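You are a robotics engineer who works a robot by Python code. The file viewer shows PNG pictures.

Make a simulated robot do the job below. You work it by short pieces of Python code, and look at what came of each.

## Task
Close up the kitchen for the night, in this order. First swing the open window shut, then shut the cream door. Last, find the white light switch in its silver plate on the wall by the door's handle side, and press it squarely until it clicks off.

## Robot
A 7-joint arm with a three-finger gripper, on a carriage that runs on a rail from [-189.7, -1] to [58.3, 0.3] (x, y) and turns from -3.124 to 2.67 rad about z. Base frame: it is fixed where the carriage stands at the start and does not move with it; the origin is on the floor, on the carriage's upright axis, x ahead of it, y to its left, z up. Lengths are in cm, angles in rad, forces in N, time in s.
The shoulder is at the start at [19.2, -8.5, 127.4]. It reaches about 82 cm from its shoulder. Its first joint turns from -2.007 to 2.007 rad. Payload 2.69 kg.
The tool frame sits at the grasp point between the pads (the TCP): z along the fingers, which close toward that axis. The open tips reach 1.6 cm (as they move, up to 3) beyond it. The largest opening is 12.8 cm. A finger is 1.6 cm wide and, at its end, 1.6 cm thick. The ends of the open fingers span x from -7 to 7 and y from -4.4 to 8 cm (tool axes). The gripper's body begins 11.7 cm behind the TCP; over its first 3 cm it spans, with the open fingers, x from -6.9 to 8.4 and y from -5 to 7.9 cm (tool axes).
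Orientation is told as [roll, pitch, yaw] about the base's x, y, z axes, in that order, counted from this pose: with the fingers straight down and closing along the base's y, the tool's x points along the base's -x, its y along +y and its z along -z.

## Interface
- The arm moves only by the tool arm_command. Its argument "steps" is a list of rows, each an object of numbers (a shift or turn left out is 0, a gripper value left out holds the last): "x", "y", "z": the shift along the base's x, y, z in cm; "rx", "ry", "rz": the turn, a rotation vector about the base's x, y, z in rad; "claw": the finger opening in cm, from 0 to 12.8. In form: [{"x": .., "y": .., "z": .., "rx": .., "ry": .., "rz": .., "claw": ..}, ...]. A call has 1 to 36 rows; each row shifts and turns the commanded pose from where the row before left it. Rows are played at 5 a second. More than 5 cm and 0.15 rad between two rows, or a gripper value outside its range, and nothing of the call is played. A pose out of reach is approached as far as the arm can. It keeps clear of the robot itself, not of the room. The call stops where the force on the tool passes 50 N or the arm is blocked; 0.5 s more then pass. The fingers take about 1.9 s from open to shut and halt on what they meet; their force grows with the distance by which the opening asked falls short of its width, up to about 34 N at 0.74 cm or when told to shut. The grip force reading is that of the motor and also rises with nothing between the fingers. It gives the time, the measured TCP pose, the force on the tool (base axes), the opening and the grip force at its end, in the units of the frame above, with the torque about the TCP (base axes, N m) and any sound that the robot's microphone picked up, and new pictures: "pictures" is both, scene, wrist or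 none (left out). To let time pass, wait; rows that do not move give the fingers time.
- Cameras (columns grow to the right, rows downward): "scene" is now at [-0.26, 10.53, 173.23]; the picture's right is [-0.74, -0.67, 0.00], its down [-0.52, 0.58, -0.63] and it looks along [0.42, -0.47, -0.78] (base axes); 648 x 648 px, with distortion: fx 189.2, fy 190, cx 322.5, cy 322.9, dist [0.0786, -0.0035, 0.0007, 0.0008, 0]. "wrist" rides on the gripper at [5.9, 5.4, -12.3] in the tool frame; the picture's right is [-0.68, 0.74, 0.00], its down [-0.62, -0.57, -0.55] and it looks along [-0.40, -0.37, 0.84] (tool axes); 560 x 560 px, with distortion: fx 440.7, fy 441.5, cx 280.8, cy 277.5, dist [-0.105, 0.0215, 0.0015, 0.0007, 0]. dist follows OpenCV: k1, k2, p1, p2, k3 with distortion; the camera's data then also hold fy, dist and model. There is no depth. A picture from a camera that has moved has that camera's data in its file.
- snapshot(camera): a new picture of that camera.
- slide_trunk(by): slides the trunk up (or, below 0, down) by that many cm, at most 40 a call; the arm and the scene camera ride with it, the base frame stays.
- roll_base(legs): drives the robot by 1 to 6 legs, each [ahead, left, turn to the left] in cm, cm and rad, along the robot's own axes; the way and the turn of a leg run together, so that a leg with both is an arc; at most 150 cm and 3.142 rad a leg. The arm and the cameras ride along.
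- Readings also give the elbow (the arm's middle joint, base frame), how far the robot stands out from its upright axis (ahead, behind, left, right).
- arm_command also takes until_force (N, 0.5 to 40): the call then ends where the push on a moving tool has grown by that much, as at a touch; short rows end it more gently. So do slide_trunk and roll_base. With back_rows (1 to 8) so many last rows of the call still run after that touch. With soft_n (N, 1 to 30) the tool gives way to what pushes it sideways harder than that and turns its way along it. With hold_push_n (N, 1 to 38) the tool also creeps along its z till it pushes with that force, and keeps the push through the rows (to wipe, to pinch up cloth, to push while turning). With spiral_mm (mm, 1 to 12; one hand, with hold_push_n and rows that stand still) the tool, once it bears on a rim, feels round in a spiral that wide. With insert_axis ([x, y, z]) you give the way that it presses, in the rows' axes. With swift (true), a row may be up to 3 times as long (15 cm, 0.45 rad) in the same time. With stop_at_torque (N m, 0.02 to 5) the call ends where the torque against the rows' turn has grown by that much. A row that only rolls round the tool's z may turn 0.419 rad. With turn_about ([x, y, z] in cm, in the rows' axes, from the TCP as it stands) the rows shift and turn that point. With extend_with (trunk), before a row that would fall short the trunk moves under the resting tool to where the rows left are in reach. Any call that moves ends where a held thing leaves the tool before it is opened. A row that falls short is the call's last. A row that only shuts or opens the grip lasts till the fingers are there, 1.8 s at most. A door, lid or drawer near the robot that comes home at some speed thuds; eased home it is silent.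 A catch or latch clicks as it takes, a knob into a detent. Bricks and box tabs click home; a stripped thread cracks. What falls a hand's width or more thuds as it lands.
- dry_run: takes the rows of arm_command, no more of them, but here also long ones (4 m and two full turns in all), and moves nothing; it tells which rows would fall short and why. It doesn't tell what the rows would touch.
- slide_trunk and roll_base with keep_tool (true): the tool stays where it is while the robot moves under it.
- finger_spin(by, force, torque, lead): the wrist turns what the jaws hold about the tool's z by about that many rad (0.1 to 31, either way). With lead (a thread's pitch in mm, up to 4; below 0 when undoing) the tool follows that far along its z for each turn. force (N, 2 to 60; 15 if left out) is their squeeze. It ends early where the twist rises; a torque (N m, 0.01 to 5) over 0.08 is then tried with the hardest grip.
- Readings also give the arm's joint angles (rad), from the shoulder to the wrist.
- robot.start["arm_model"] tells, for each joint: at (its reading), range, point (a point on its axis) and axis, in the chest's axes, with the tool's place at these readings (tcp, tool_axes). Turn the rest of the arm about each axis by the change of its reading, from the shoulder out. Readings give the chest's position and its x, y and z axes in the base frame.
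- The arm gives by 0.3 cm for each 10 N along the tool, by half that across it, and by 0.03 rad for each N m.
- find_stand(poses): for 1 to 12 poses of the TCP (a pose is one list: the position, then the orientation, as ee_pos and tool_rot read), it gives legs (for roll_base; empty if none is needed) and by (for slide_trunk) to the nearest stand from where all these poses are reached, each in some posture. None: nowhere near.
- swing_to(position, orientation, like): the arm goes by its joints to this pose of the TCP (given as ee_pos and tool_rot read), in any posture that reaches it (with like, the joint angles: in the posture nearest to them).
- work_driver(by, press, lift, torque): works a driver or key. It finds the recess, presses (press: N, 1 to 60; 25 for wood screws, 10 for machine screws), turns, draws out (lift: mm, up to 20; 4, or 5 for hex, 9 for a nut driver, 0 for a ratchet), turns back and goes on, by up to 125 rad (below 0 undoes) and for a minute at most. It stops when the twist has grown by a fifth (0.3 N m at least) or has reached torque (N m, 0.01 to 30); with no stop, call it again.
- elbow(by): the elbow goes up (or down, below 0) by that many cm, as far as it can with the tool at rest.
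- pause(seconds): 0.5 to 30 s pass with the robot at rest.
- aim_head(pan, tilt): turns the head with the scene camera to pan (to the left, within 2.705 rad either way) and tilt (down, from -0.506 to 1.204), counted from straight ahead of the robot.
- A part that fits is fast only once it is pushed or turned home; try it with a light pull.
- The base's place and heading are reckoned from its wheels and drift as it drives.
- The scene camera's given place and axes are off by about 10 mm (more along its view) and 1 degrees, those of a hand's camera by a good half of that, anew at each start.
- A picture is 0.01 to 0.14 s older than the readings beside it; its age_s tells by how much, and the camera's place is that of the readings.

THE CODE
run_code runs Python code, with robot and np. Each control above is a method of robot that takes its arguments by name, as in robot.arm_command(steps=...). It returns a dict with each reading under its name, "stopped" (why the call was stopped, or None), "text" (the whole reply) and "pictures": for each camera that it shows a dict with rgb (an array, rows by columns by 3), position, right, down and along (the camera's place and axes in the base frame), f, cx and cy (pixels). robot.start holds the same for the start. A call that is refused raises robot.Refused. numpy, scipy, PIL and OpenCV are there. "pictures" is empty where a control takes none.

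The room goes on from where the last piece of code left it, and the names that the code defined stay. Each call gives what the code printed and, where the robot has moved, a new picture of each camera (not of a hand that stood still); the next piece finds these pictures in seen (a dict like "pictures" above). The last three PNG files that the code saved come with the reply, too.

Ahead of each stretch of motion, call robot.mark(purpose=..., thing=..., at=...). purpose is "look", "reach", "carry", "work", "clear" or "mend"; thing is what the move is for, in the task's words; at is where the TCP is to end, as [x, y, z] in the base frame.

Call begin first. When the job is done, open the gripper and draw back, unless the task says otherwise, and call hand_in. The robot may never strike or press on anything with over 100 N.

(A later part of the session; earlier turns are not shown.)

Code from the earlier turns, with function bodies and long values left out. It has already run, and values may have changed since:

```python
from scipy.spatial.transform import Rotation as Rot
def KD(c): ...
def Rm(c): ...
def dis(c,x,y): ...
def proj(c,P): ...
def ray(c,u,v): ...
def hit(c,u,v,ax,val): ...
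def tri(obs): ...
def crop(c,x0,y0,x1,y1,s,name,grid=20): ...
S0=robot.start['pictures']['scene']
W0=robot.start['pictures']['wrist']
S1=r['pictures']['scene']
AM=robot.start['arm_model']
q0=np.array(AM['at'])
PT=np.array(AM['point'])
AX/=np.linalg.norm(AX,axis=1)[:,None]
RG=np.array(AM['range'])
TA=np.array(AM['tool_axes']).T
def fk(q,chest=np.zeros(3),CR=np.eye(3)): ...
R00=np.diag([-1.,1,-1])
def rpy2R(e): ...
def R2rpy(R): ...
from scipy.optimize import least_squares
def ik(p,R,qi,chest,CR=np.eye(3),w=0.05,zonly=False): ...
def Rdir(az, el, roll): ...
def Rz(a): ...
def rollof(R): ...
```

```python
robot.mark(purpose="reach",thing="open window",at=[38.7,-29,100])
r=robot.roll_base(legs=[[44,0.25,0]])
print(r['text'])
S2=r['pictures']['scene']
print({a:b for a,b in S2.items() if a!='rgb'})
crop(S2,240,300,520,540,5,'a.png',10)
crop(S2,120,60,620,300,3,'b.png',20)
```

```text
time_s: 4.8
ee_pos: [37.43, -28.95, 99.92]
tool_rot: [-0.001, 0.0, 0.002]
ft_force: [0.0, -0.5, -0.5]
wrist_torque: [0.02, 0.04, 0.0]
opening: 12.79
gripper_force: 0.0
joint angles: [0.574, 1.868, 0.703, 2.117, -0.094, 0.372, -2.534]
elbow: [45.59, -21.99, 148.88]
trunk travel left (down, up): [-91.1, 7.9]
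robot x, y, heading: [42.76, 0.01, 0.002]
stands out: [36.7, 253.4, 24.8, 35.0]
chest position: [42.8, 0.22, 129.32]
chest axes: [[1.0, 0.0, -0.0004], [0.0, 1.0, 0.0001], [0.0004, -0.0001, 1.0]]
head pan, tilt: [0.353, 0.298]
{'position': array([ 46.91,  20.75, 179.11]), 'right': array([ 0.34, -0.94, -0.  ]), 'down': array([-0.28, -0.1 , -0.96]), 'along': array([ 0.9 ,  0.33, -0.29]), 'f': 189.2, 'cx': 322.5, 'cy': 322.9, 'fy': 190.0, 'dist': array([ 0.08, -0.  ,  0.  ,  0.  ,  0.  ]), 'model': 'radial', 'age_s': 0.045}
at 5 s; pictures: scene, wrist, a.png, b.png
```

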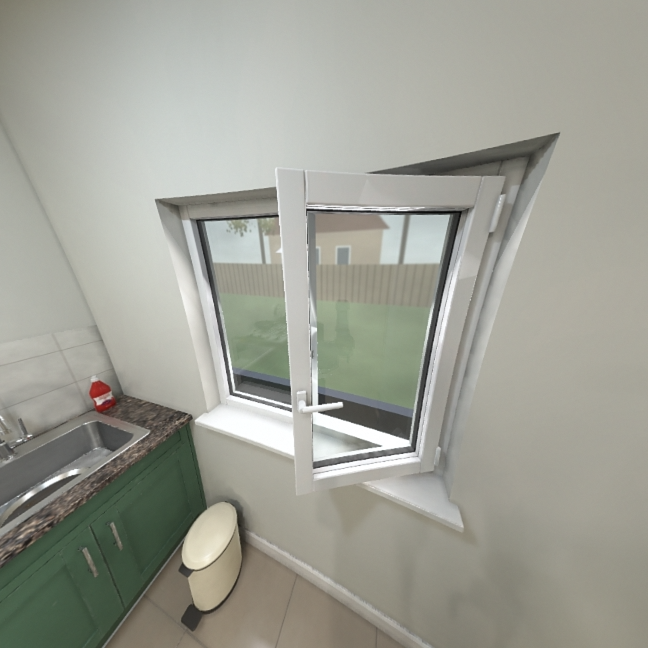

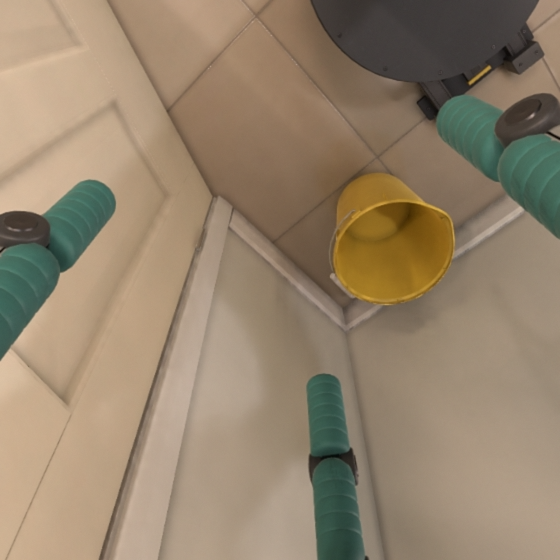

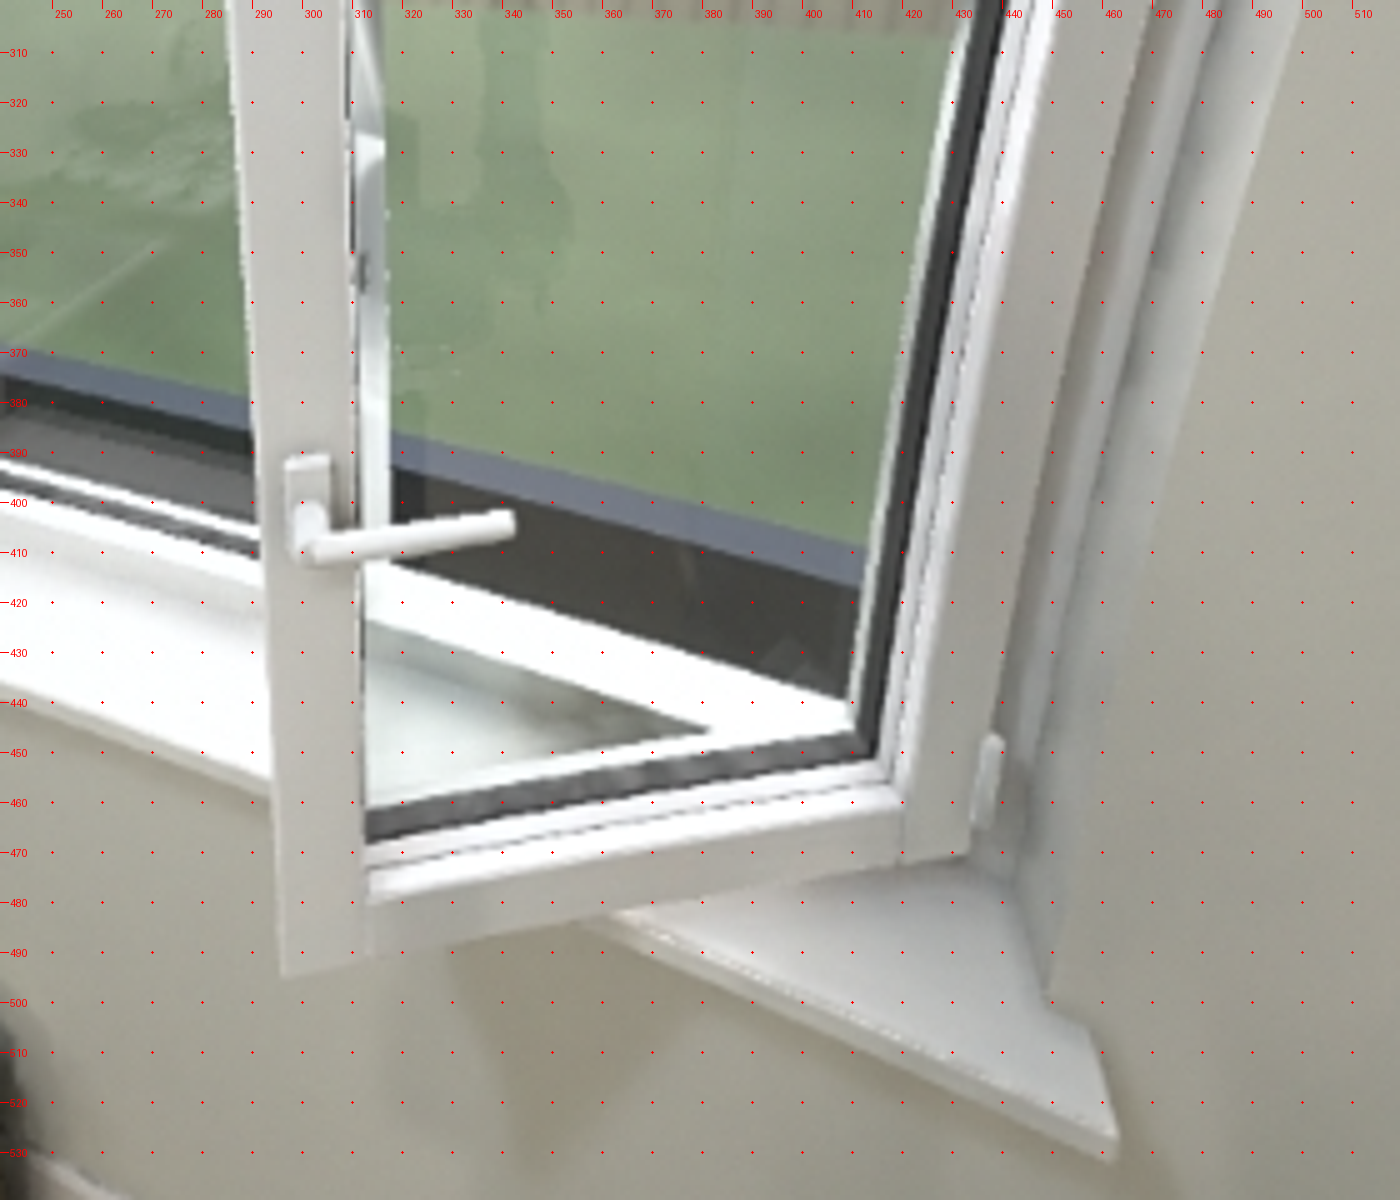

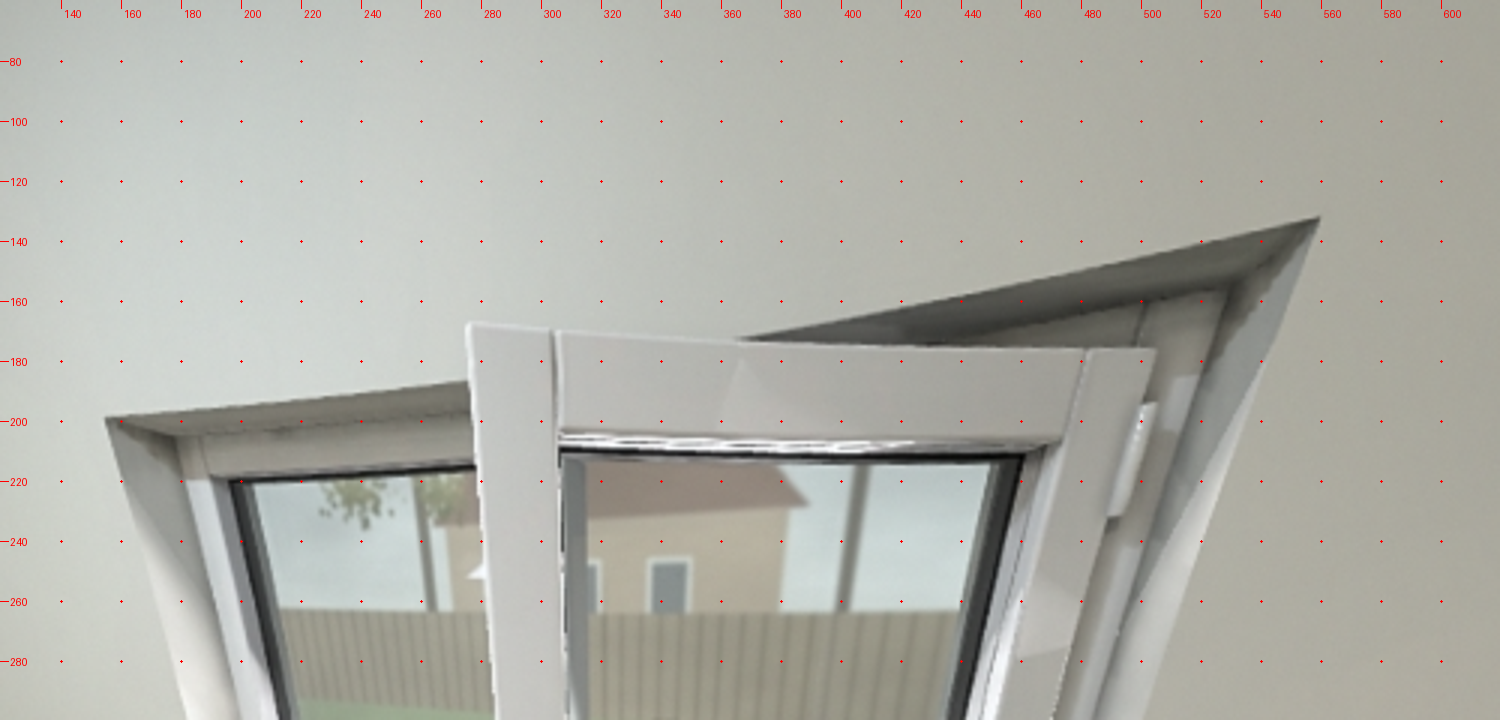

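```python
W2=seen['wrist']
pairs=dict(sashBL=((331.5,408.3),(296,495)),sashTL=((333.5,213),(275.5,167.5)),sashTR=((455.5,213.7),(505,176)),sashBR=((419,399.3),(433,470)),
 stileT=((348.3,213.5),(304.5,170)),stileB=((342.5,399.5),(313.5,480)),
 hingeTtop=((454.5,223.5),(502,194)),hingeTbot=((450.5,243),(491,231.5)),hingeBtop=((422.7,382),(438.5,447)),
 revTR=((476,197.3),(560,131.7)),revTL=((237,221),(155,198.7)),sill=((435.5,424.5),(463,527)),lever=((363.3,346),(342.5,404)),rose=((338.7,339.7),(301,392)),
 frameTR=((468.5,203.5),(529,155.5)),fixTL=((257.5,232.5),(196.5,219.5)),fixBL=((271,360.5),(229.5,393)))
for n,(a,b) in pairs.items(): print(n,*tri([(S1,*a),(S2,*b)]))
print('corner',hit(W2,346,309,2,0),'archi',hit(W2,219,194,2,0),hit(W2,213,196,2,0))
```

```text
sashBL [ 89.89  46.56 101.31] [[0.2, 0.1], [-0.3, -0.2]]
sashTL [ 91.58  47.93 198.86] [[-0.4, 0.7], [0.5, -1.5]]
sashTR [120.63  -1.5  199.46] [[0.4, 0.6], [-0.7, -1.1]]
sashBR [117.16   0.14 100.56] [[-0.1, -0.0], [0.2, 0.0]]
stileT [ 94.46  42.3  198.81] [[-0.5, 0.7], [0.8, -1.5]]
stileB [ 93.03  41.16 106.24] [[0.1, 0.1], [-0.2, -0.1]]
hingeTtop [119.69  -1.73 195.41] [[0.3, 0.6], [-0.5, -1.0]]
hingeTbot [120.08  -1.88 187.16] [[0.1, 1.1], [-0.0, -1.9]]
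hingeBtop [115.69  -0.04 113.39] [[-0.3, 0.0], [0.5, 0.0]]
revTR [112.83  -5.61 203.08] [[0.4, 0.6], [-0.7, -1.1]]
revTL [110.55 115.41 202.8 ] [[0.0, 0.8], [-0.2, -1.2]]
sill [105.56  -6.69  95.7 ] [[-0.5, -0.0], [0.8, 0.2]]
lever [ 92.08  31.32 140.61] [[0.2, 0.1], [-0.4, -0.2]]
rose [ 89.74  43.3  143.11] [[0.1, 0.1], [-0.2, -0.2]]
frameTR [123.75  -6.01 203.59] [[0.2, 0.3], [-0.4, -0.5]]
fixTL [122.43 110.55 198.07] [[0.0, 0.8], [-0.1, -1.2]]
fixBL [122.36 109.28 103.1 ] [[0.0, 0.0], [-0.0, -0.0]]
corner [108.88 -66.22   0.  ] archi [ 54.39 -67.47   0.  ] [ 53.67 -69.1    0.  ]
at 5 s; pictures: none, as the robot has not moved
```

```python
def state(r): return np.array(r['ee_pos']),rpy2R(r['tool_rot']),np.array(r['joint angles']),np.array(r['chest position']),np.array(r['chest axes']).T
def rows_from(poses,p0,R0,claws=None):
    rows=[]
    for i,(p,R) in enumerate(poses):
        d=p-p0;w=Rot.from_matrix(R@R0.T).as_rotvec()
        row=dict(zip(('x','y','z','rx','ry','rz'),[round(float(v),4) for v in (*d,*w)]))
        if claws is not None: row['claw']=round(float(claws[i]),2)
        rows.append(row);p0,R0=p,R
    return rows
def resample(dense,dp=4.7,dr=.14):
    s=[0]
    for (a,A),(b,B) in zip(dense[:-1],dense[1:]):
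        s.append(s[-1]+max(np.linalg.norm(b-a)/dp,Rot.from_matrix(B@A.T).magnitude()/dr))
    s=np.array(s);n=int(np.ceil(s[-1]))
    idx=[int(np.argmin(abs(s-s[-1]*(k+1)/n))) for k in range(n)]
    return [dense[i] for i in idx],idx
p,R,q,ch,CR=state(r)
HW=np.array([118.,0,0]);A0=np.radians(30.6);RW=51.3
def wpose(a,off=0,roll=1.9,z=122):
    c=HW+RW*np.array([-np.sin(a),np.cos(a),0])+[0,0,z];n=np.array([np.cos(a),np.sin(a),0])
    Q=Rdir(0.3+(0.7-0.3)*a/A0,-.2,roll)
    return c-off*n-2.6*Q[:,2],Q
pre=wpose(A0,6)
qe,e=ik(*pre,np.array([0,-1.3,.7,2.4,1.2,-1.6,-1.5]),ch,CR,w=.3);print(pre[0],qe,e)
qq=qe
for a in (A0,A0/2,0,-.05):
    qq,e=ik(*wpose(a),qq,ch,CR,w=.3);print(a,wpose(a)[0],qq,e)
ts=np.linspace(0,1,600)
def qpath(t):
    w=np.array([t,t,t,min(1,1.6*t) if t<.25 else 1-.6*((1-t)/.75)**2,t,t**2.2,t]);return q+(qe-q)*w
dense=[fk(qpath(t),ch,CR)[:2] for t in ts]
poses,idx=resample(dense)
n0=np.array([np.cos(A0),np.sin(A0),0])
for (P,Q),i in zip(poses,idx):
    pts=fk(qpath(ts[i]),ch,CR)[2]
    print(P,Q[:,2],'sash',round((HW-P)@n0,1),round((HW-pts[5])@n0,1),qpath(ts[i]))
rows=rows_from(poses+[wpose(A0/2),wpose(-.03)],p,R)
print(len(rows));print(robot.dry_run(steps=rows[:36])['text'])
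```

```text
[ 84.77  39.46 122.52] [ 0.03 -1.63  0.58  2.57  1.4  -1.64 -1.49] 0.0030726775943257646
0.5340707511102649 [ 89.94  42.51 122.52] [ 0.03 -1.42  0.61  2.42  1.16 -1.53 -1.61] 0.003351038661021237
0.26703537555513246 [102.23  48.26 122.52] [-0.14 -1.03  0.76  1.94  1.12 -1.22 -1.96] 0.0061717997002901075
0 [115.57  50.55 122.52] [-0.36 -0.6   0.99  1.36  1.22 -0.95 -2.37] 0.00970847760612785
-0.05 [118.1   50.57 122.52] [-0.41 -0.5   1.05  1.23  1.27 -0.89 -2.47] 0.002691213514418233
[ 41.46 -31.17  99.84] [ 0.02  0.   -1.  ] sash 81.7 82.3 [ 0.56  1.76  0.7   2.14 -0.05  0.37 -2.5 ]
[ 45.79 -32.97  99.75] [ 0.04  0.01 -1.  ] sash 78.9 80.1 [ 0.54  1.64  0.7   2.16  0.    0.37 -2.47]
[ 50.42 -34.18  99.66] [ 0.06  0.02 -1.  ] sash 75.6 77.3 [ 0.52  1.52  0.69  2.19  0.06  0.36 -2.43]
[ 55.03 -34.74  99.59] [ 0.07  0.03 -1.  ] sash 71.9 74.1 [ 0.5   1.39  0.69  2.21  0.11  0.35 -2.39]
[ 59.53 -34.67  99.52] [ 0.08  0.04 -1.  ] sash 68.0 70.5 [ 0.48  1.27  0.68  2.24  0.16  0.33 -2.36]
[ 64.24 -33.94  99.44] [ 0.08  0.06 -1.  ] sash 63.6 66.2 [ 0.46  1.14  0.68  2.27  0.22  0.31 -2.32]
[ 68.63 -32.62  99.36] [ 0.07  0.06 -1.  ] sash 59.1 61.7 [ 0.44  1.    0.67  2.29  0.27  0.28 -2.28]
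[ 72.97 -30.66  99.28] [ 0.06  0.06 -1.  ] sash 54.4 56.8 [ 0.42  0.86  0.67  2.32  0.34  0.24 -2.23]
[ 76.86 -28.31  99.2 ] [ 0.05  0.05 -1.  ] sash 49.8 51.9 [ 0.39  0.71  0.66  2.35  0.4   0.2  -2.19]
[ 80.56 -25.45  99.13] [ 0.05  0.03 -1.  ] sash 45.2 46.8 [ 0.37  0.55  0.66  2.38  0.47  0.14 -2.14]
[ 83.9  -22.25  99.11] [ 0.05  0.   -1.  ] sash 40.7 41.8 [ 0.35  0.39  0.65  2.41  0.54  0.07 -2.09]
[ 87.01 -18.63  99.18] [ 0.06 -0.04 -1.  ] sash 36.2 37.0 [ 0.32  0.21  0.65  2.43  0.61 -0.02 -2.04]
[ 89.65 -14.99  99.38] [ 0.09 -0.09 -0.99] sash 32.0 33.0 [ 0.29  0.04  0.64  2.46  0.68 -0.11 -1.99]
[ 91.95 -11.3   99.77] [ 0.15 -0.14 -0.98] sash 28.2 29.8 [ 0.27 -0.12  0.63  2.48  0.75 -0.21 -1.94]
[ 93.88  -7.68 100.36] [ 0.22 -0.17 -0.96] sash 24.7 27.5 [ 0.24 -0.27  0.63  2.49  0.82 -0.31 -1.89]
[ 95.5   -4.08 101.14] [ 0.3  -0.19 -0.93] sash 21.4 26.0 [ 0.22 -0.41  0.62  2.51  0.88 -0.41 -1.85]
[ 96.8   -0.51 102.09] [ 0.39 -0.19 -0.9 ] sash 18.5 25.1 [ 0.2  -0.54  0.62  2.52  0.93 -0.51 -1.81]
[ 97.86   3.37 103.32] [ 0.48 -0.17 -0.86] sash 15.6 24.8 [ 0.18 -0.67  0.61  2.53  0.99 -0.62 -1.77]
[ 98.52   7.2  104.69] [ 0.56 -0.13 -0.81] sash 13.1 24.8 [ 0.16 -0.79  0.61  2.54  1.03 -0.72 -1.74]
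[ 98.79  11.11 106.23] [ 0.64 -0.08 -0.76] sash 10.9 25.2 [ 0.15 -0.9   0.61  2.54  1.08 -0.83 -1.71]
[ 98.64  15.04 107.92] [ 0.71 -0.01 -0.7 ] sash 9.0 26.0 [ 0.13 -1.    0.6   2.55  1.13 -0.93 -1.67]
[ 98.01  19.16 109.84] [ 0.77  0.07 -0.64] sash 7.4 27.0 [ 0.11 -1.11  0.6   2.55  1.17 -1.04 -1.64]
[ 96.89  23.17 111.86] [ 0.81  0.16 -0.57] sash 6.4 28.1 [ 0.1  -1.21  0.6   2.56  1.21 -1.14 -1.61]
[ 95.3   26.97 113.93] [ 0.83  0.26 -0.5 ] sash 5.8 29.5 [ 0.08 -1.3   0.59  2.56  1.25 -1.25 -1.59]
[ 93.3   30.5  116.03] [ 0.83  0.36 -0.42] sash 5.7 30.9 [ 0.07 -1.39  0.59  2.56  1.29 -1.35 -1.56]
[ 90.75  33.91 118.25] [ 0.82  0.45 -0.35] sash 6.2 32.4 [ 0.06 -1.48  0.59  2.56  1.33 -1.45 -1.53]
[ 87.88  36.91 120.43] [ 0.79  0.55 -0.27] sash 7.1 34.0 [ 0.04 -1.56  0.58  2.57  1.36 -1.55 -1.51]
[ 84.77  39.46 122.52] [ 0.75  0.63 -0.2 ] sash 8.5 35.6 [ 0.03 -1.63  0.58  2.57  1.4  -1.64 -1.49]
30
would fall short: row 19, 20, 21, 22, 23, 24, 25, 26, 27, 28, 29, 30 (row 19: the arm would meet the robot's body; short by 3.8 cm and 0.122 rad; another posture of the arm reaches the last pose; with extend_with the robot looks for a place from which the rows are in reach)
at 5 s; pictures: scene, wrist
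```

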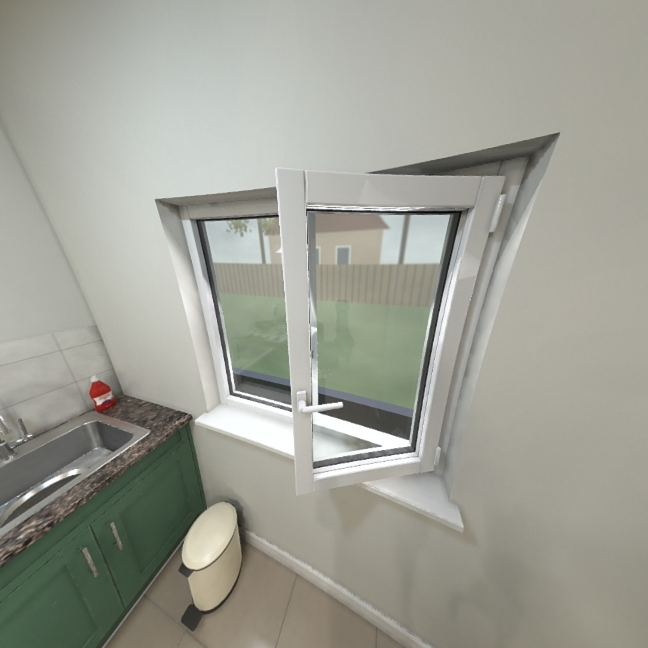

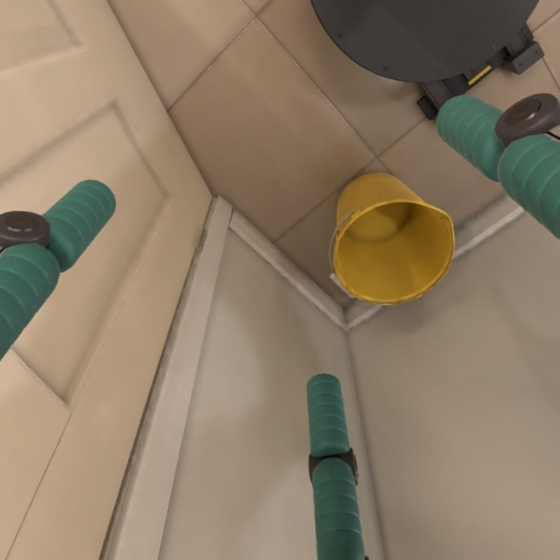

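```python
from scipy.spatial.transform import Slerp
J1=ch+CR@np.array([6,0,0.])
def wpose(a,off=0,roll=1.9,z=120,el0=-.6,az0=.7):
    c=HW+RW*np.array([-np.sin(a),np.cos(a),0])+[0,0,z];n=np.array([np.cos(a),np.sin(a),0])
    k=a/A0
    Q=Rdir(0.3+(az0-0.3)*k,-.25+(el0+.25)*k,roll+.5*(1-k))
    return c-off*n-2.6*Q[:,2],Q
def polar_path(p,R,P,Q,J,bulge,pw,peak=1.,N=500):
    w0=p-28*R[:,2]-J;w1=P-28*Q[:,2]-J
    a0,a1=np.arctan2(w0[1],w0[0]),np.arctan2(w1[1],w1[0]);r0,r1=np.hypot(*w0[:2]),np.hypot(*w1[:2])
    A=Rz(-a0)@R;B=Rz(-a1)@Q
    ax=np.cross(A[:,2],B[:,2]);ang=np.arccos(np.clip(A[:,2]@B[:,2],-1,1));ax=ax/np.linalg.norm(ax)*ang
    tw=Rot.from_matrix((Rot.from_rotvec(ax).as_matrix()@A).T@B).as_rotvec()[2]
    out=[]
    for t in np.linspace(0,1,N):
        a=a0+(a1-a0)*t;rr=r0+(r1-r0)*t+bulge*np.sin(np.pi*t**peak)
        M=Rz(a)@Rot.from_rotvec(ax*t**pw).as_matrix()@A@Rz(tw*t)
        w=J+[rr*np.cos(a),rr*np.sin(a),w0[2]+(w1[2]-w0[2])*t]
        out.append((w+28*M[:,2],M))
    return out
res={}
for el0 in (-.5,-.75):
  for roll in (1.4,2.2):
    for bulge in (9,13):
        kw=dict(roll=roll,el0=el0,az0=.6)
        pre=wpose(A0,5,**kw)
        d=polar_path(p,R,*pre,J1,bulge,4)
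        poses,_=resample(d)
        cl=min((HW-P)@n0 for P,Q in poses)
        rows=rows_from(poses+[wpose(A0/2,**kw),wpose(-.03,**kw)],p,R,np.maximum(0,12.8-1.2*np.arange(1,len(poses)+3)))
        t=robot.dry_run(steps=rows[:36])['text']
        res[el0,roll,bulge]=poses
        print(el0,roll,bulge,len(poses),round(cl,1),round(max(P[0] for P,Q in poses),1),t[:230])
```

```text
-0.5 1.4 9 27 7.1 94.2 every row is in reach
-0.5 1.4 13 28 6.7 97.0 every row is in reach
-0.5 2.2 9 26 7.1 94.1 every row is in reach
-0.5 2.2 13 28 6.7 97.0 every row is in reach
-0.75 1.4 9 27 6.9 95.5 every row is in reach
-0.75 1.4 13 28 6.6 98.5 every row is in reach
-0.75 2.2 9 27 6.9 95.5 every row is in reach
-0.75 2.2 13 28 6.6 98.5 every row is in reach
at 5 s; pictures: scene, wrist
```

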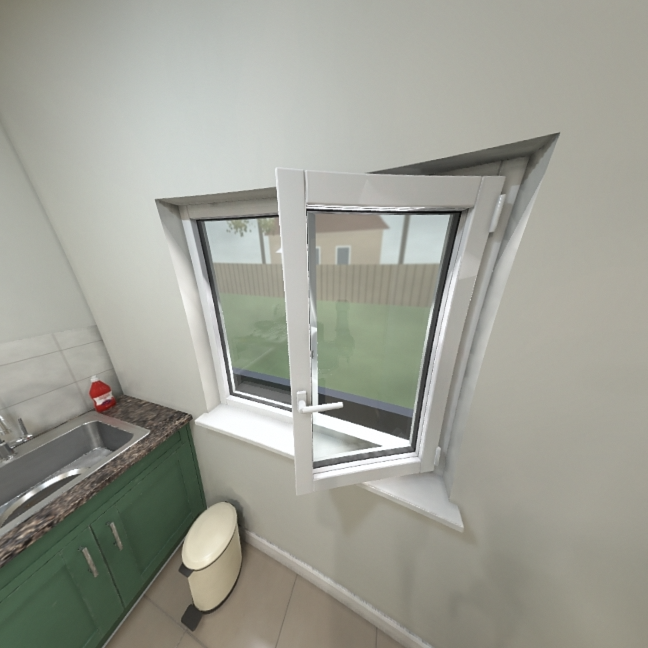

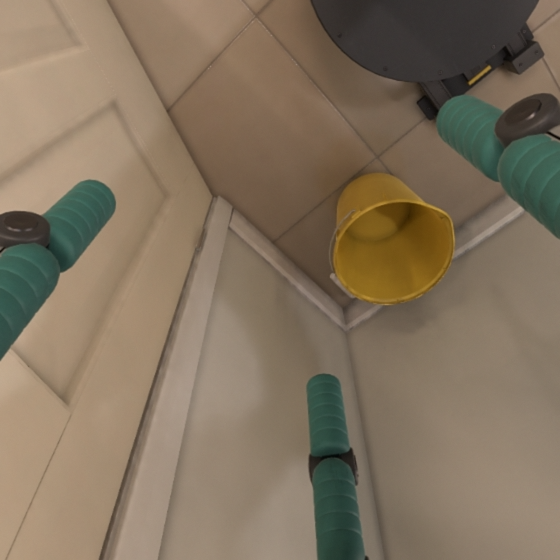

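```python
kw=dict(roll=2.2,el0=-.5,az0=.6)
pre=wpose(A0,5,**kw)
lever=np.linspace([92,31.3,140.6],[86,41,140.6],10)
for bulge in (5,7,9):
    poses,_=resample(polar_path(p,R,*pre,J1,bulge,4))
    rows=rows_from(poses+[wpose(A0/2,**kw),wpose(-.05,**kw)],p,R,np.maximum(0,12.8-1.2*np.arange(1,len(poses)+3)))
    print(bulge,len(poses),robot.dry_run(steps=rows)['text'][:200])
for P,Q in poses:
    w=P-28*Q[:,2];c=P+Q@[5.9,5.4,-12.3];axis=np.linspace(P,w,15)
    print(P,w,'tcp %.1f wrist %.1f cam %.1f lever %.1f'%((HW-P)@n0,(HW-w)@n0,(HW-c)@n0,np.linalg.norm(axis[:,None]-lever[None],axis=2).min()),c)
```

```text
5 25 every row is in reach
7 26 every row is in reach
9 26 every row is in reach
[ 41.36 -31.57 100.24] [ 41.36 -31.54 128.24] tcp 82.0 wrist 82.0 cam 85.2 lever 81.7 [ 34.89 -26.85 112.54]
[ 45.62 -33.54 100.56] [ 45.61 -33.51 128.56] tcp 79.4 wrist 79.4 cam 83.3 lever 80.6 [ 38.69 -29.53 112.85]
[ 50.06 -34.83 100.85] [ 50.05 -34.79 128.85] tcp 76.2 wrist 76.2 cam 80.8 lever 79.2 [ 42.77 -31.53 113.15]
[ 54.77 -35.46 101.15] [ 54.76 -35.4  129.15] tcp 72.5 wrist 72.5 cam 77.7 lever 77.2 [ 47.18 -32.89 113.44]
[ 59.4  -35.39 101.44] [ 59.39 -35.3  129.44] tcp 68.5 wrist 68.4 cam 74.2 lever 75.0 [ 51.61 -33.55 113.73]
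[ 64.07 -34.65 101.72] [ 64.05 -34.48 129.72] tcp 64.1 wrist 64.0 cam 70.3 lever 72.3 [ 56.13 -33.53 114.01]
[ 68.44 -33.32 101.99] [ 68.39 -33.04 129.99] tcp 59.6 wrist 59.5 cam 66.3 lever 69.4 [ 60.42 -32.88 114.27]
[ 72.85 -31.28 102.28] [ 72.72 -30.84 130.27] tcp 54.8 wrist 54.7 cam 61.8 lever 65.9 [ 64.81 -31.54 114.55]
[ 76.8  -28.77 102.55] [ 76.53 -28.12 130.54] tcp 50.1 wrist 50.0 cam 57.5 lever 62.2 [ 68.77 -29.66 114.8 ]
[ 80.24 -25.91 102.82] [ 79.76 -25.02 130.8 ] tcp 45.7 wrist 45.7 cam 53.3 lever 58.5 [ 72.25 -27.38 115.04]
[ 83.5  -22.48 103.11] [ 82.67 -21.29 131.07] tcp 41.1 wrist 41.2 cam 49.0 lever 54.3 [ 75.56 -24.52 115.28]
[ 86.33 -18.66 103.41] [ 85.   -17.17 131.34] tcp 36.8 wrist 37.1 cam 44.9 lever 49.8 [ 78.44 -21.25 115.51]
[ 88.72 -14.54 103.74] [ 86.7  -12.74 131.61] tcp 32.6 wrist 33.4 cam 41.0 lever 45.3 [ 80.86 -17.65 115.73]
[ 90.56 -10.41 104.09] [ 87.69  -8.36 131.87] tcp 28.9 wrist 30.3 cam 37.5 lever 40.8 [ 82.7  -14.01 115.94]
[ 92.07  -5.88 104.52] [ 88.06  -3.68 132.14] tcp 25.3 wrist 27.6 cam 34.2 lever 36.2 [ 84.16 -10.01 116.16]
[ 93.11  -1.46 105.  ] [ 87.77   0.74 132.4 ] tcp 22.2 wrist 25.6 cam 31.4 lever 31.9 [ 85.11  -6.11 116.38]
[ 93.81   3.29 105.63] [ 86.81   5.24 132.67] tcp 19.1 wrist 24.2 cam 28.8 lever 27.7 [ 85.66  -1.97 116.64]
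[ 94.13   7.88 106.38] [ 85.33   9.3  132.93] tcp 16.5 wrist 23.4 cam 26.7 lever 24.2 [ 85.81   1.96 116.92]
[ 94.12  12.54 107.35] [ 83.34  13.06 133.18] tcp 14.2 wrist 23.2 cam 24.9 lever 21.5 [ 85.62   5.86 117.26]
[ 93.8   17.02 108.52] [ 81.04  16.29 133.43] tcp 12.2 wrist 23.5 cam 23.4 lever 19.9 [ 85.15   9.52 117.69]
[ 93.21  21.32 109.91] [ 78.55  18.99 133.66] tcp 10.5 wrist 24.3 cam 22.3 lever 19.4 [ 84.47  12.94 118.2 ]
[ 92.28  25.67 111.65] [ 75.82  21.33 133.89] tcp 9.1 wrist 25.4 cam 21.3 lever 19.3 [ 83.57  16.33 118.87]
[ 91.06  29.8  113.68] [ 73.08  23.19 134.1 ] tcp 8.0 wrist 26.9 cam 20.6 lever 19.4 [ 82.51  19.5  119.68]
[ 89.54  33.65 115.98] [ 70.39  24.62 134.31] tcp 7.4 wrist 28.4 cam 20.2 lever 19.1 [ 81.31  22.44 120.65]
[ 87.74  37.18 118.52] [ 67.83  25.69 134.49] tcp 7.1 wrist 30.1 cam 19.9 lever 18.4 [ 80.    25.15 121.76]
[ 85.7   40.32 121.25] [ 65.42  26.45 134.67] tcp 7.3 wrist 31.8 cam 19.9 lever 17.3 [ 78.58  27.62 123.01]
at 5 s; pictures: scene, wrist
```

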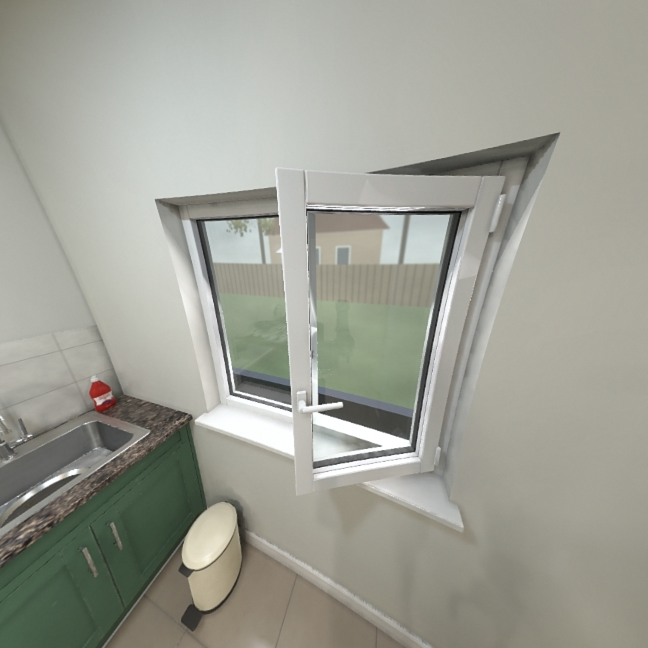

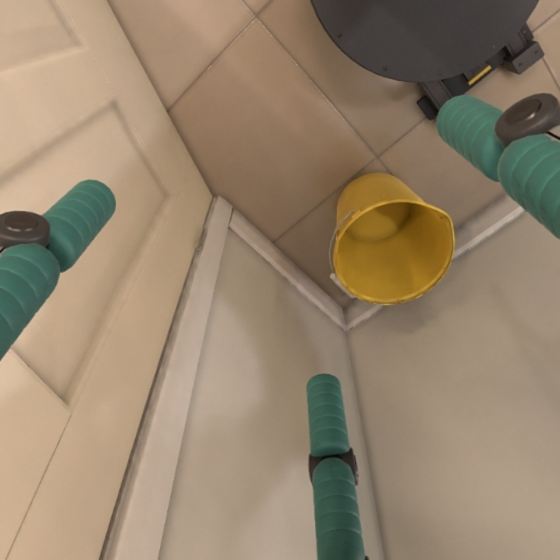

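```python
poses,_=resample(polar_path(p,R,*pre,J1,7,4))
rows=rows_from(poses,p,R,np.maximum(0,12.8-1.2*np.arange(1,len(poses)+1)))
robot.mark(purpose="reach",thing="open window",at=pre[0].round(1).tolist())
r=robot.arm_command(steps=rows,pictures='both');cmd=pre
print(r['text'])
S3=r['pictures']['scene'];W3=r['pictures']['wrist']
crop(S3,220,340,460,600,4,'a.png',10)
```

```text
time_s: 10.6
ee_pos: [85.51, 40.44, 121.14]
tool_rot: [-1.068, 0.097, 2.226]
ft_force: [-0.2, 0.2, 0.3]
wrist_torque: [-0.02, -0.02, 0.0]
opening: 0.24
gripper_force: 34.0
joint angles: [-1.726, 1.206, 0.284, 2.552, 0.133, -0.892, -1.41]
elbow: [56.29, 21.53, 156.0]
joints allow a turn about the tool's z of: [4.363, -1.571]
trunk travel left (down, up): [-91.1, 7.9]
robot x, y, heading: [42.79, 0.01, 0.002]
stands out: [45.9, 253.5, 43.1, 21.9]
chest position: [42.83, 0.22, 129.27]
chest axes: [[1.0, -0.0001, -0.0004], [0.0001, 1.0, 0.0001], [0.0004, -0.0001, 1.0]]
head pan, tilt: [0.353, 0.298]
at 11 s; pictures: scene, wrist, a.png
```

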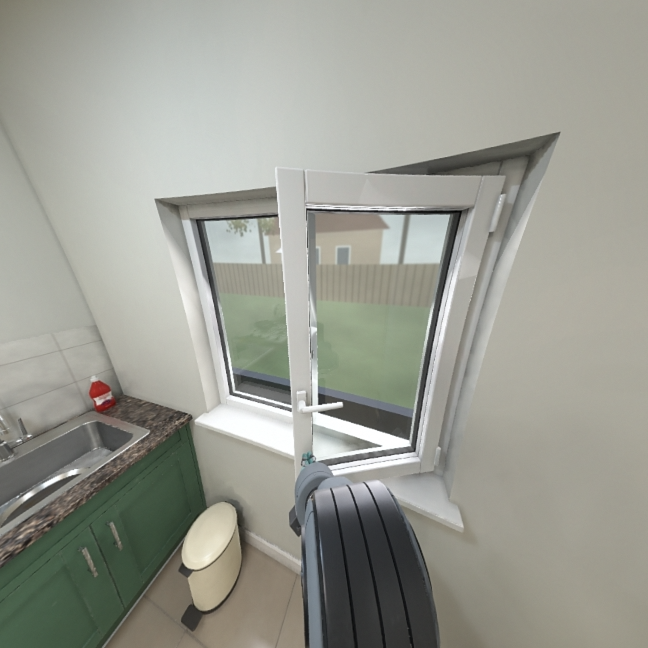

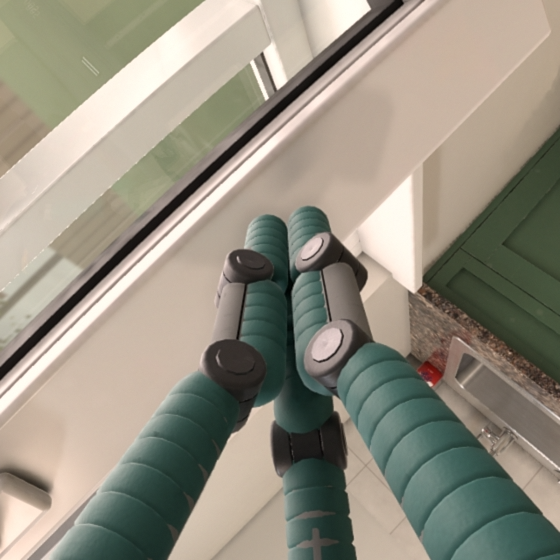

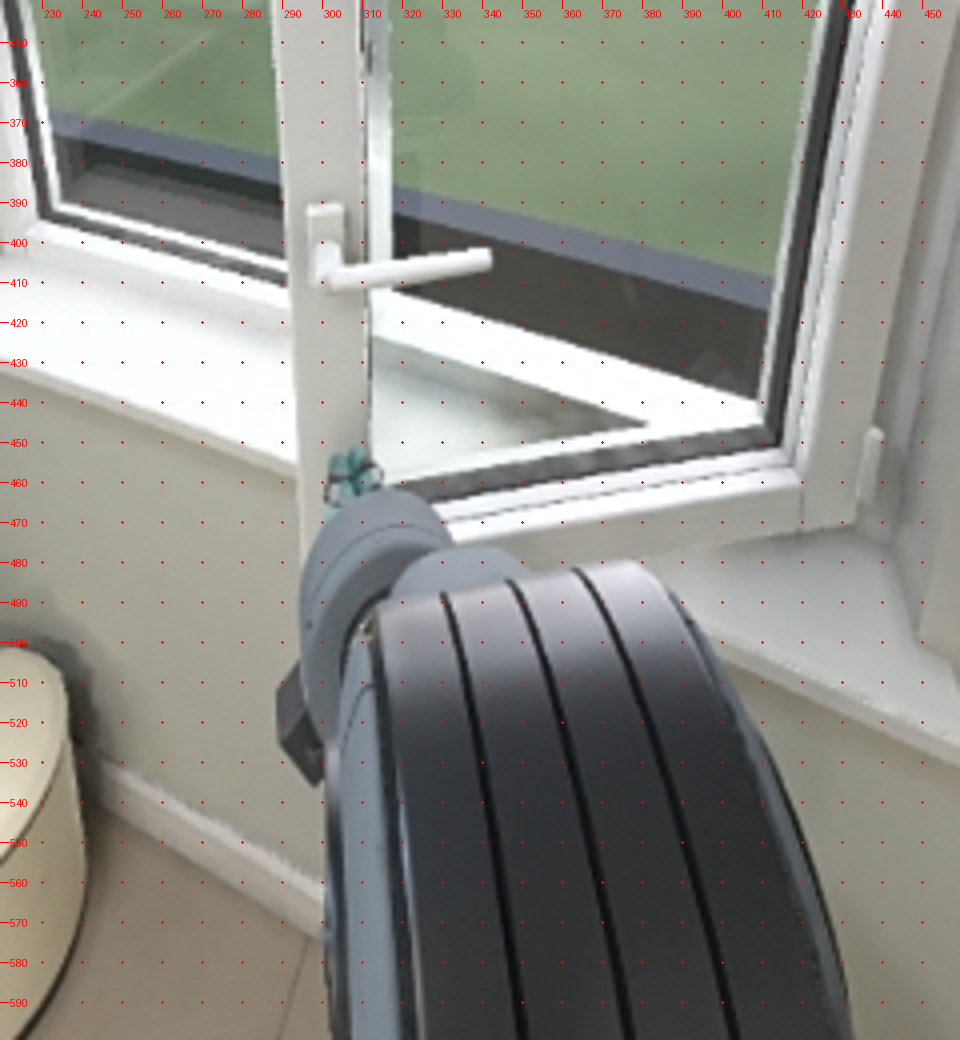

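```python
p,R,q,ch,CR=state(r)
print(tri([(S1,331.5,408.3),(S2,296,495),(W3,549,34)]))
print(tri([(S3,296,495),(W3,549,34)]))
print('tcp in scene',proj(S3,p),proj(S3,p+2*R[:,2]),' wrist',proj(W3,p),proj(W3,p+2*R[:,2]))
def hitp(c,u,v,P0,n):
    d=ray(c,u,v);return c['position']+d*((P0-c['position'])@n)/(d@n)
t0=np.array([-np.sin(A0),np.cos(A0),0])
for dd in (-1.5,0,1.5):
  for uv in ((549,34),(420,165),(345,240),(250,166),(100,305),(410,15)):
    X=hitp(W3,*uv,HW+dd*n0,n0);print(dd,uv,X,((X-HW)@t0).round(1))
print((p+2*R[:,2]-HW)@t0)
crop(W3,0,0,560,560,2,'a.png',40)
```

```text
(array([ 88.26,  45.77, 102.1 ]), [[0.7, 1.3], [-0.6, 4.5], [-32.1, 14.3]])
(array([ 88.43,  45.87, 101.23]), [[-0.6, 5.8], [-26.4, 6.0]])
tcp in scene [305.01 468.33] [304.17 464.84]  wrist [282.72 274.79] [282.38 245.92]
-1.5 (549, 34) [88.26 47.34 98.22] 55.9
-1.5 (420, 165) [ 88.24  47.38 110.65] 55.9
-1.5 (345, 240) [ 88.24  47.37 116.61] 55.9
-1.5 (250, 166) [ 91.45  41.95 118.22] 49.6
-1.5 (100, 305) [ 91.5   41.87 127.04] 49.5
-1.5 (410, 15) [ 91.58  41.73 107.11] 49.4
0 (549, 34) [89.06 48.94 96.22] 56.9
0 (420, 165) [ 89.03  48.98 109.65] 56.9
0 (345, 240) [ 89.04  48.96 116.1 ] 56.9
0 (250, 166) [ 92.5   43.11 117.84] 50.1
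0 (100, 305) [ 92.56  43.02 127.37] 50.0
0 (410, 15) [ 92.64  42.87 105.83] 49.8
1.5 (549, 34) [89.86 50.53 94.23] 57.8
1.5 (420, 165) [ 89.83  50.58 108.66] 57.9
1.5 (345, 240) [ 89.84  50.56 115.58] 57.9
1.5 (250, 166) [ 93.56  44.27 117.45] 50.5
1.5 (100, 305) [ 93.62  44.17 127.69] 50.4
1.5 (410, 15) [ 93.71  44.02 104.55] 50.2
51.46627327340739
at 11 s; pictures: a.png
```

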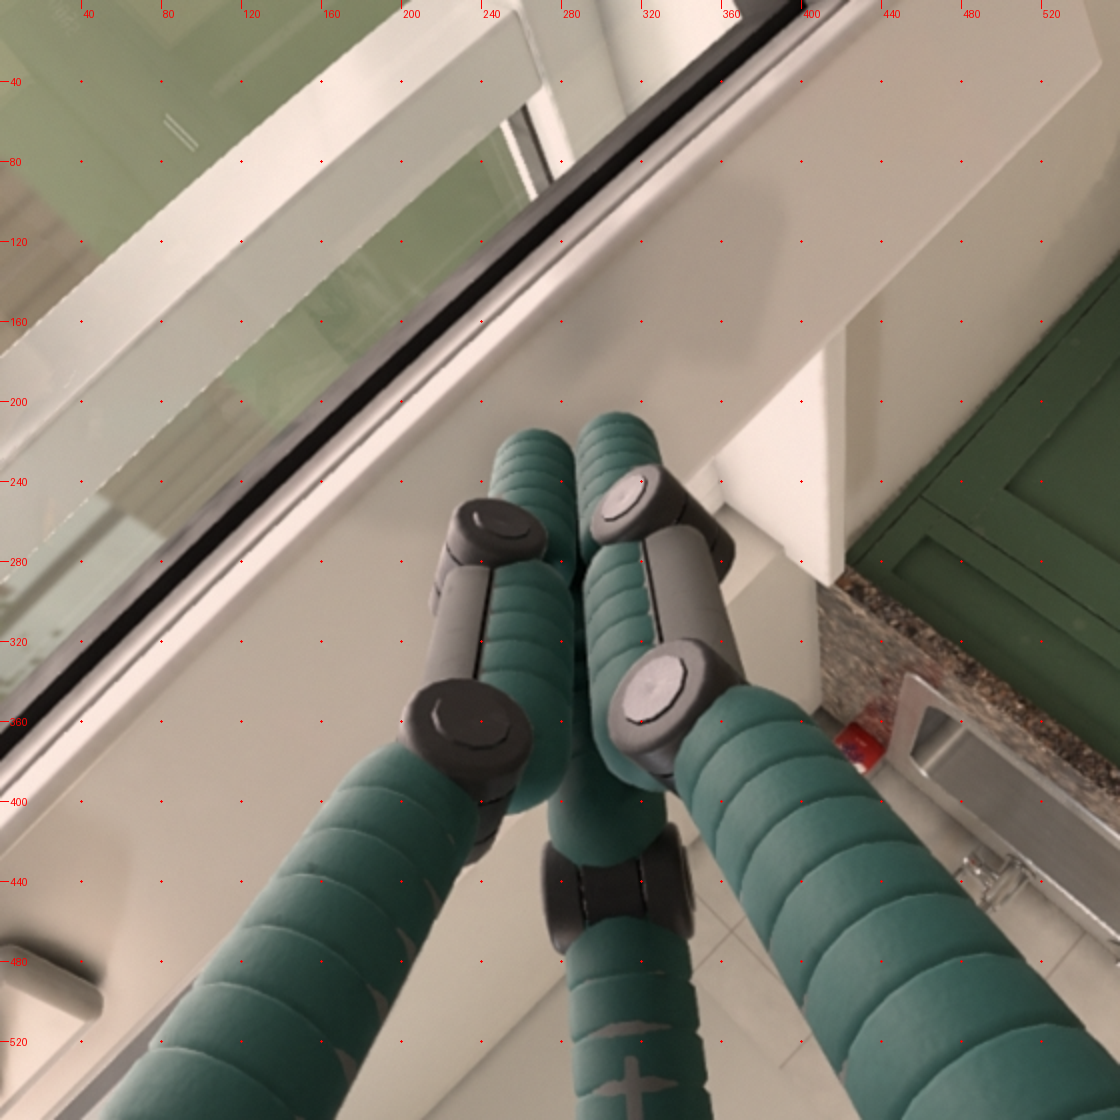

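```python
HW=np.array([115.6,.3,0]);A0=np.radians(31.8);RW=50.5
def wp(a):
    return wpose(a,0,**kw)
a_s=A0+2.0/RW; a_e=np.radians(5.5)
st=np.r_[.6,.6,.7,.8,1.0,1.3,[1.6]*10,1.3,1.1,.9,.7,.5];s=np.cumsum(st)/st.sum()
P0,Q0=wp(a_s);dp=cmd[0]-P0;dr=Rot.from_matrix(cmd[1]@Q0.T).as_rotvec()
print(dp,dr,(a_s-a_e)*RW,st.sum())
poses=[]
for i,k in enumerate(s):
    P,Q=wp(a_s+(a_e-a_s)*k);f=max(0,1-(i+1)/3)
    poses.append((P+f*dp,Rot.from_rotvec(dr*max(0,1-(i+1)/6)).as_matrix()@Q))
rows=rows_from(poses,*cmd)
t=robot.dry_run(steps=rows)['text'];print(t)
if t.startswith('every'):
    robot.mark(purpose="work",thing="open window",at=poses[-1][0].round(1).tolist())
    r=robot.arm_command(steps=rows,pictures='both');cmd=poses[-1]
    print(r['text'],cmd[0])
    S4=r['pictures']['scene'];W4=r['pictures']['wrist']
    crop(S4,220,300,480,560,4,'a.png',10)
```

```text
[ 0.23 -0.49 -0.04] [ 0.04  0.   -0.04] 25.180590460362687 25.5
every row is in reach
time_s: 15.4
ee_pos: [108.6, 49.89, 120.8]
tool_rot: [-1.265, -0.292, 1.83]
ft_force: [0.1, 1.0, -0.3]
wrist_torque: [-0.02, -0.01, -0.01]
opening: 0.24
gripper_force: 34.0
joint angles: [-1.471, 0.827, 0.871, 1.604, 0.67, -0.759, -1.367]
elbow: [69.56, 30.15, 144.87]
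joints allow a turn about the tool's z of: [2.618, -1.571]
trunk travel left (down, up): [-91.1, 7.9]
robot x, y, heading: [42.78, 0.01, 0.002]
stands out: [69.1, 253.5, 52.3, 21.9]
chest position: [42.77, 0.25, 129.27]
chest axes: [[1.0, 0.0, 0.0], [0.0, 1.0, -0.0001], [0.0, 0.0001, 1.0]]
head pan, tilt: [0.353, 0.298] [108.42  49.71 120.75]
at 15 s; pictures: scene, wrist, a.png
```

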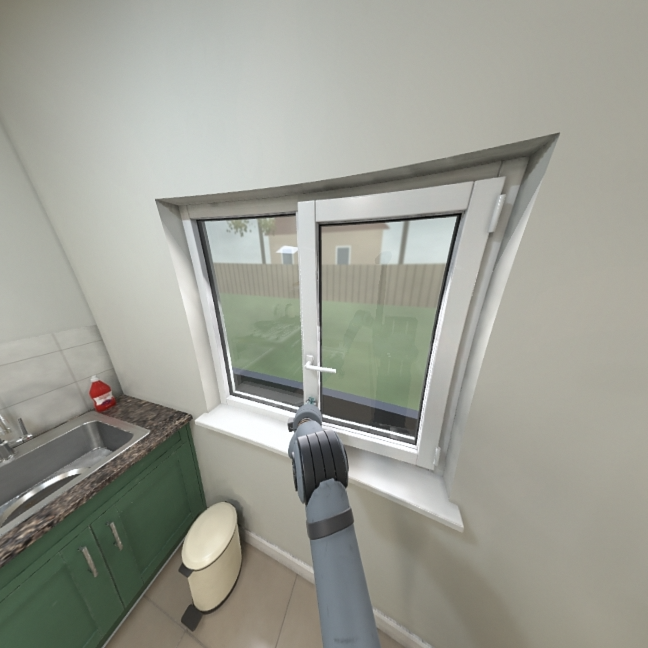

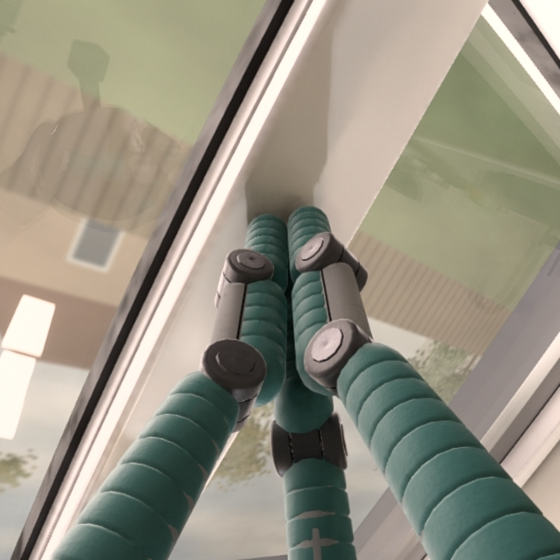

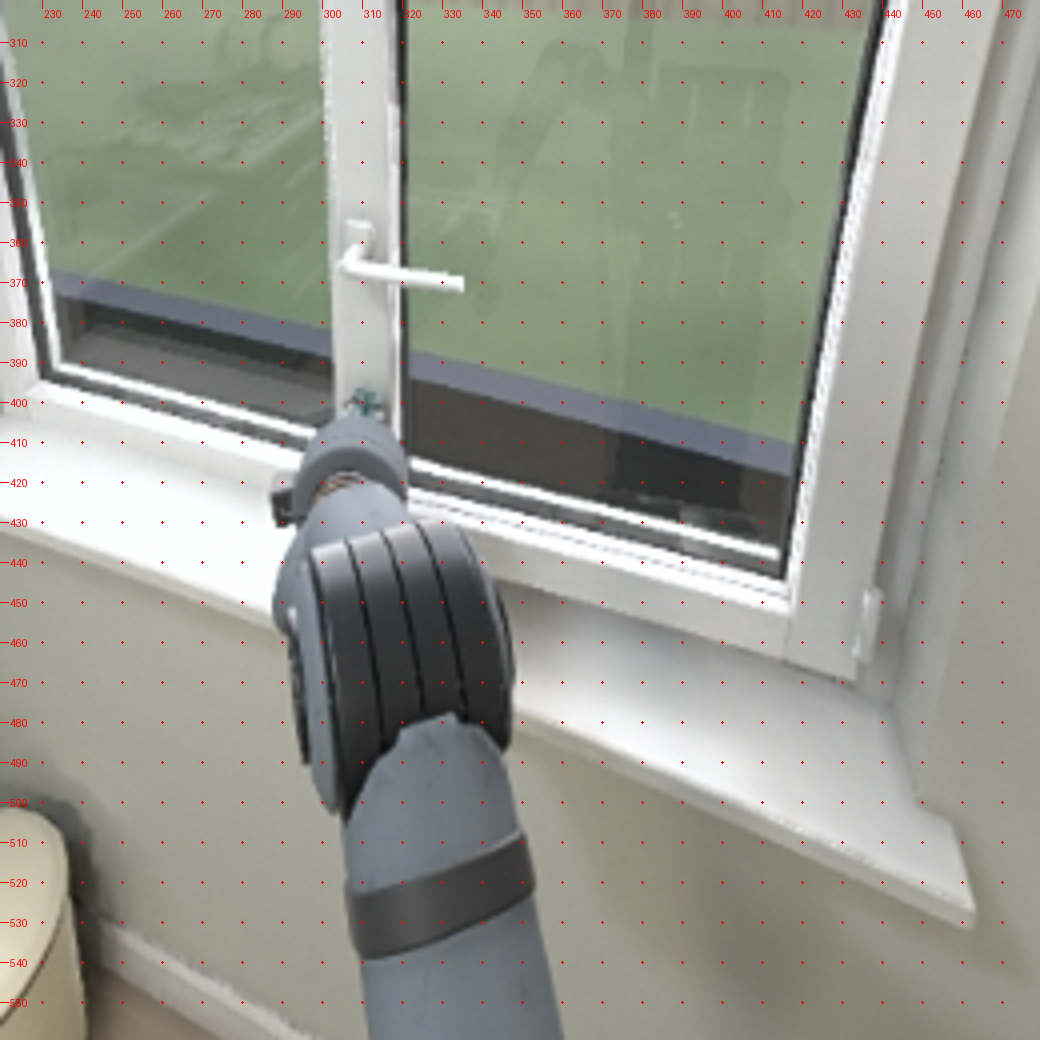

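```python
rows=[dict(x=.45,y=.04)]*6+[dict(x=.3,y=.01)]*20
t=robot.dry_run(steps=rows)['text'];print(t)
robot.mark(purpose="work",thing="open window",at=[113.3,50,120.8])
r=robot.arm_command(steps=rows,until_force=18,pictures='both')
print(r['text'])
S5=r['pictures']['scene'];W5=r['pictures']['wrist']
crop(S5,160,120,580,540,3,'a.png',20)
```

```text
every row is in reach
time_s: 18.8
ee_pos: [112.25, 49.94, 120.88]
tool_rot: [-1.267, -0.292, 1.83]
ft_force: [-7.2, -2.6, 1.9]
wrist_torque: [0.0, -0.07, -0.15]
opening: 0.24
gripper_force: 33.4
joint angles: [-1.368, 0.747, 0.93, 1.47, 0.663, -0.674, -1.431]
elbow: [72.12, 30.11, 144.02]
joints allow a turn about the tool's z of: [3.84, -1.571]
trunk travel left (down, up): [-91.0, 8.0]
robot x, y, heading: [42.8, 0.01, 0.002]
stands out: [72.7, 253.5, 52.4, 21.9]
chest position: [42.5, 0.15, 129.37]
chest axes: [[1.0, -0.0002, 0.0014], [0.0002, 1.0, 0.0007], [-0.0014, -0.0007, 1.0]]
head pan, tilt: [0.353, 0.298]
stopped in row 15: the force on the tool changed by as much as was asked; the commanded pose now lies on the row's line, as far along as the tool got
at 19 s; pictures: scene, wrist, a.png
```

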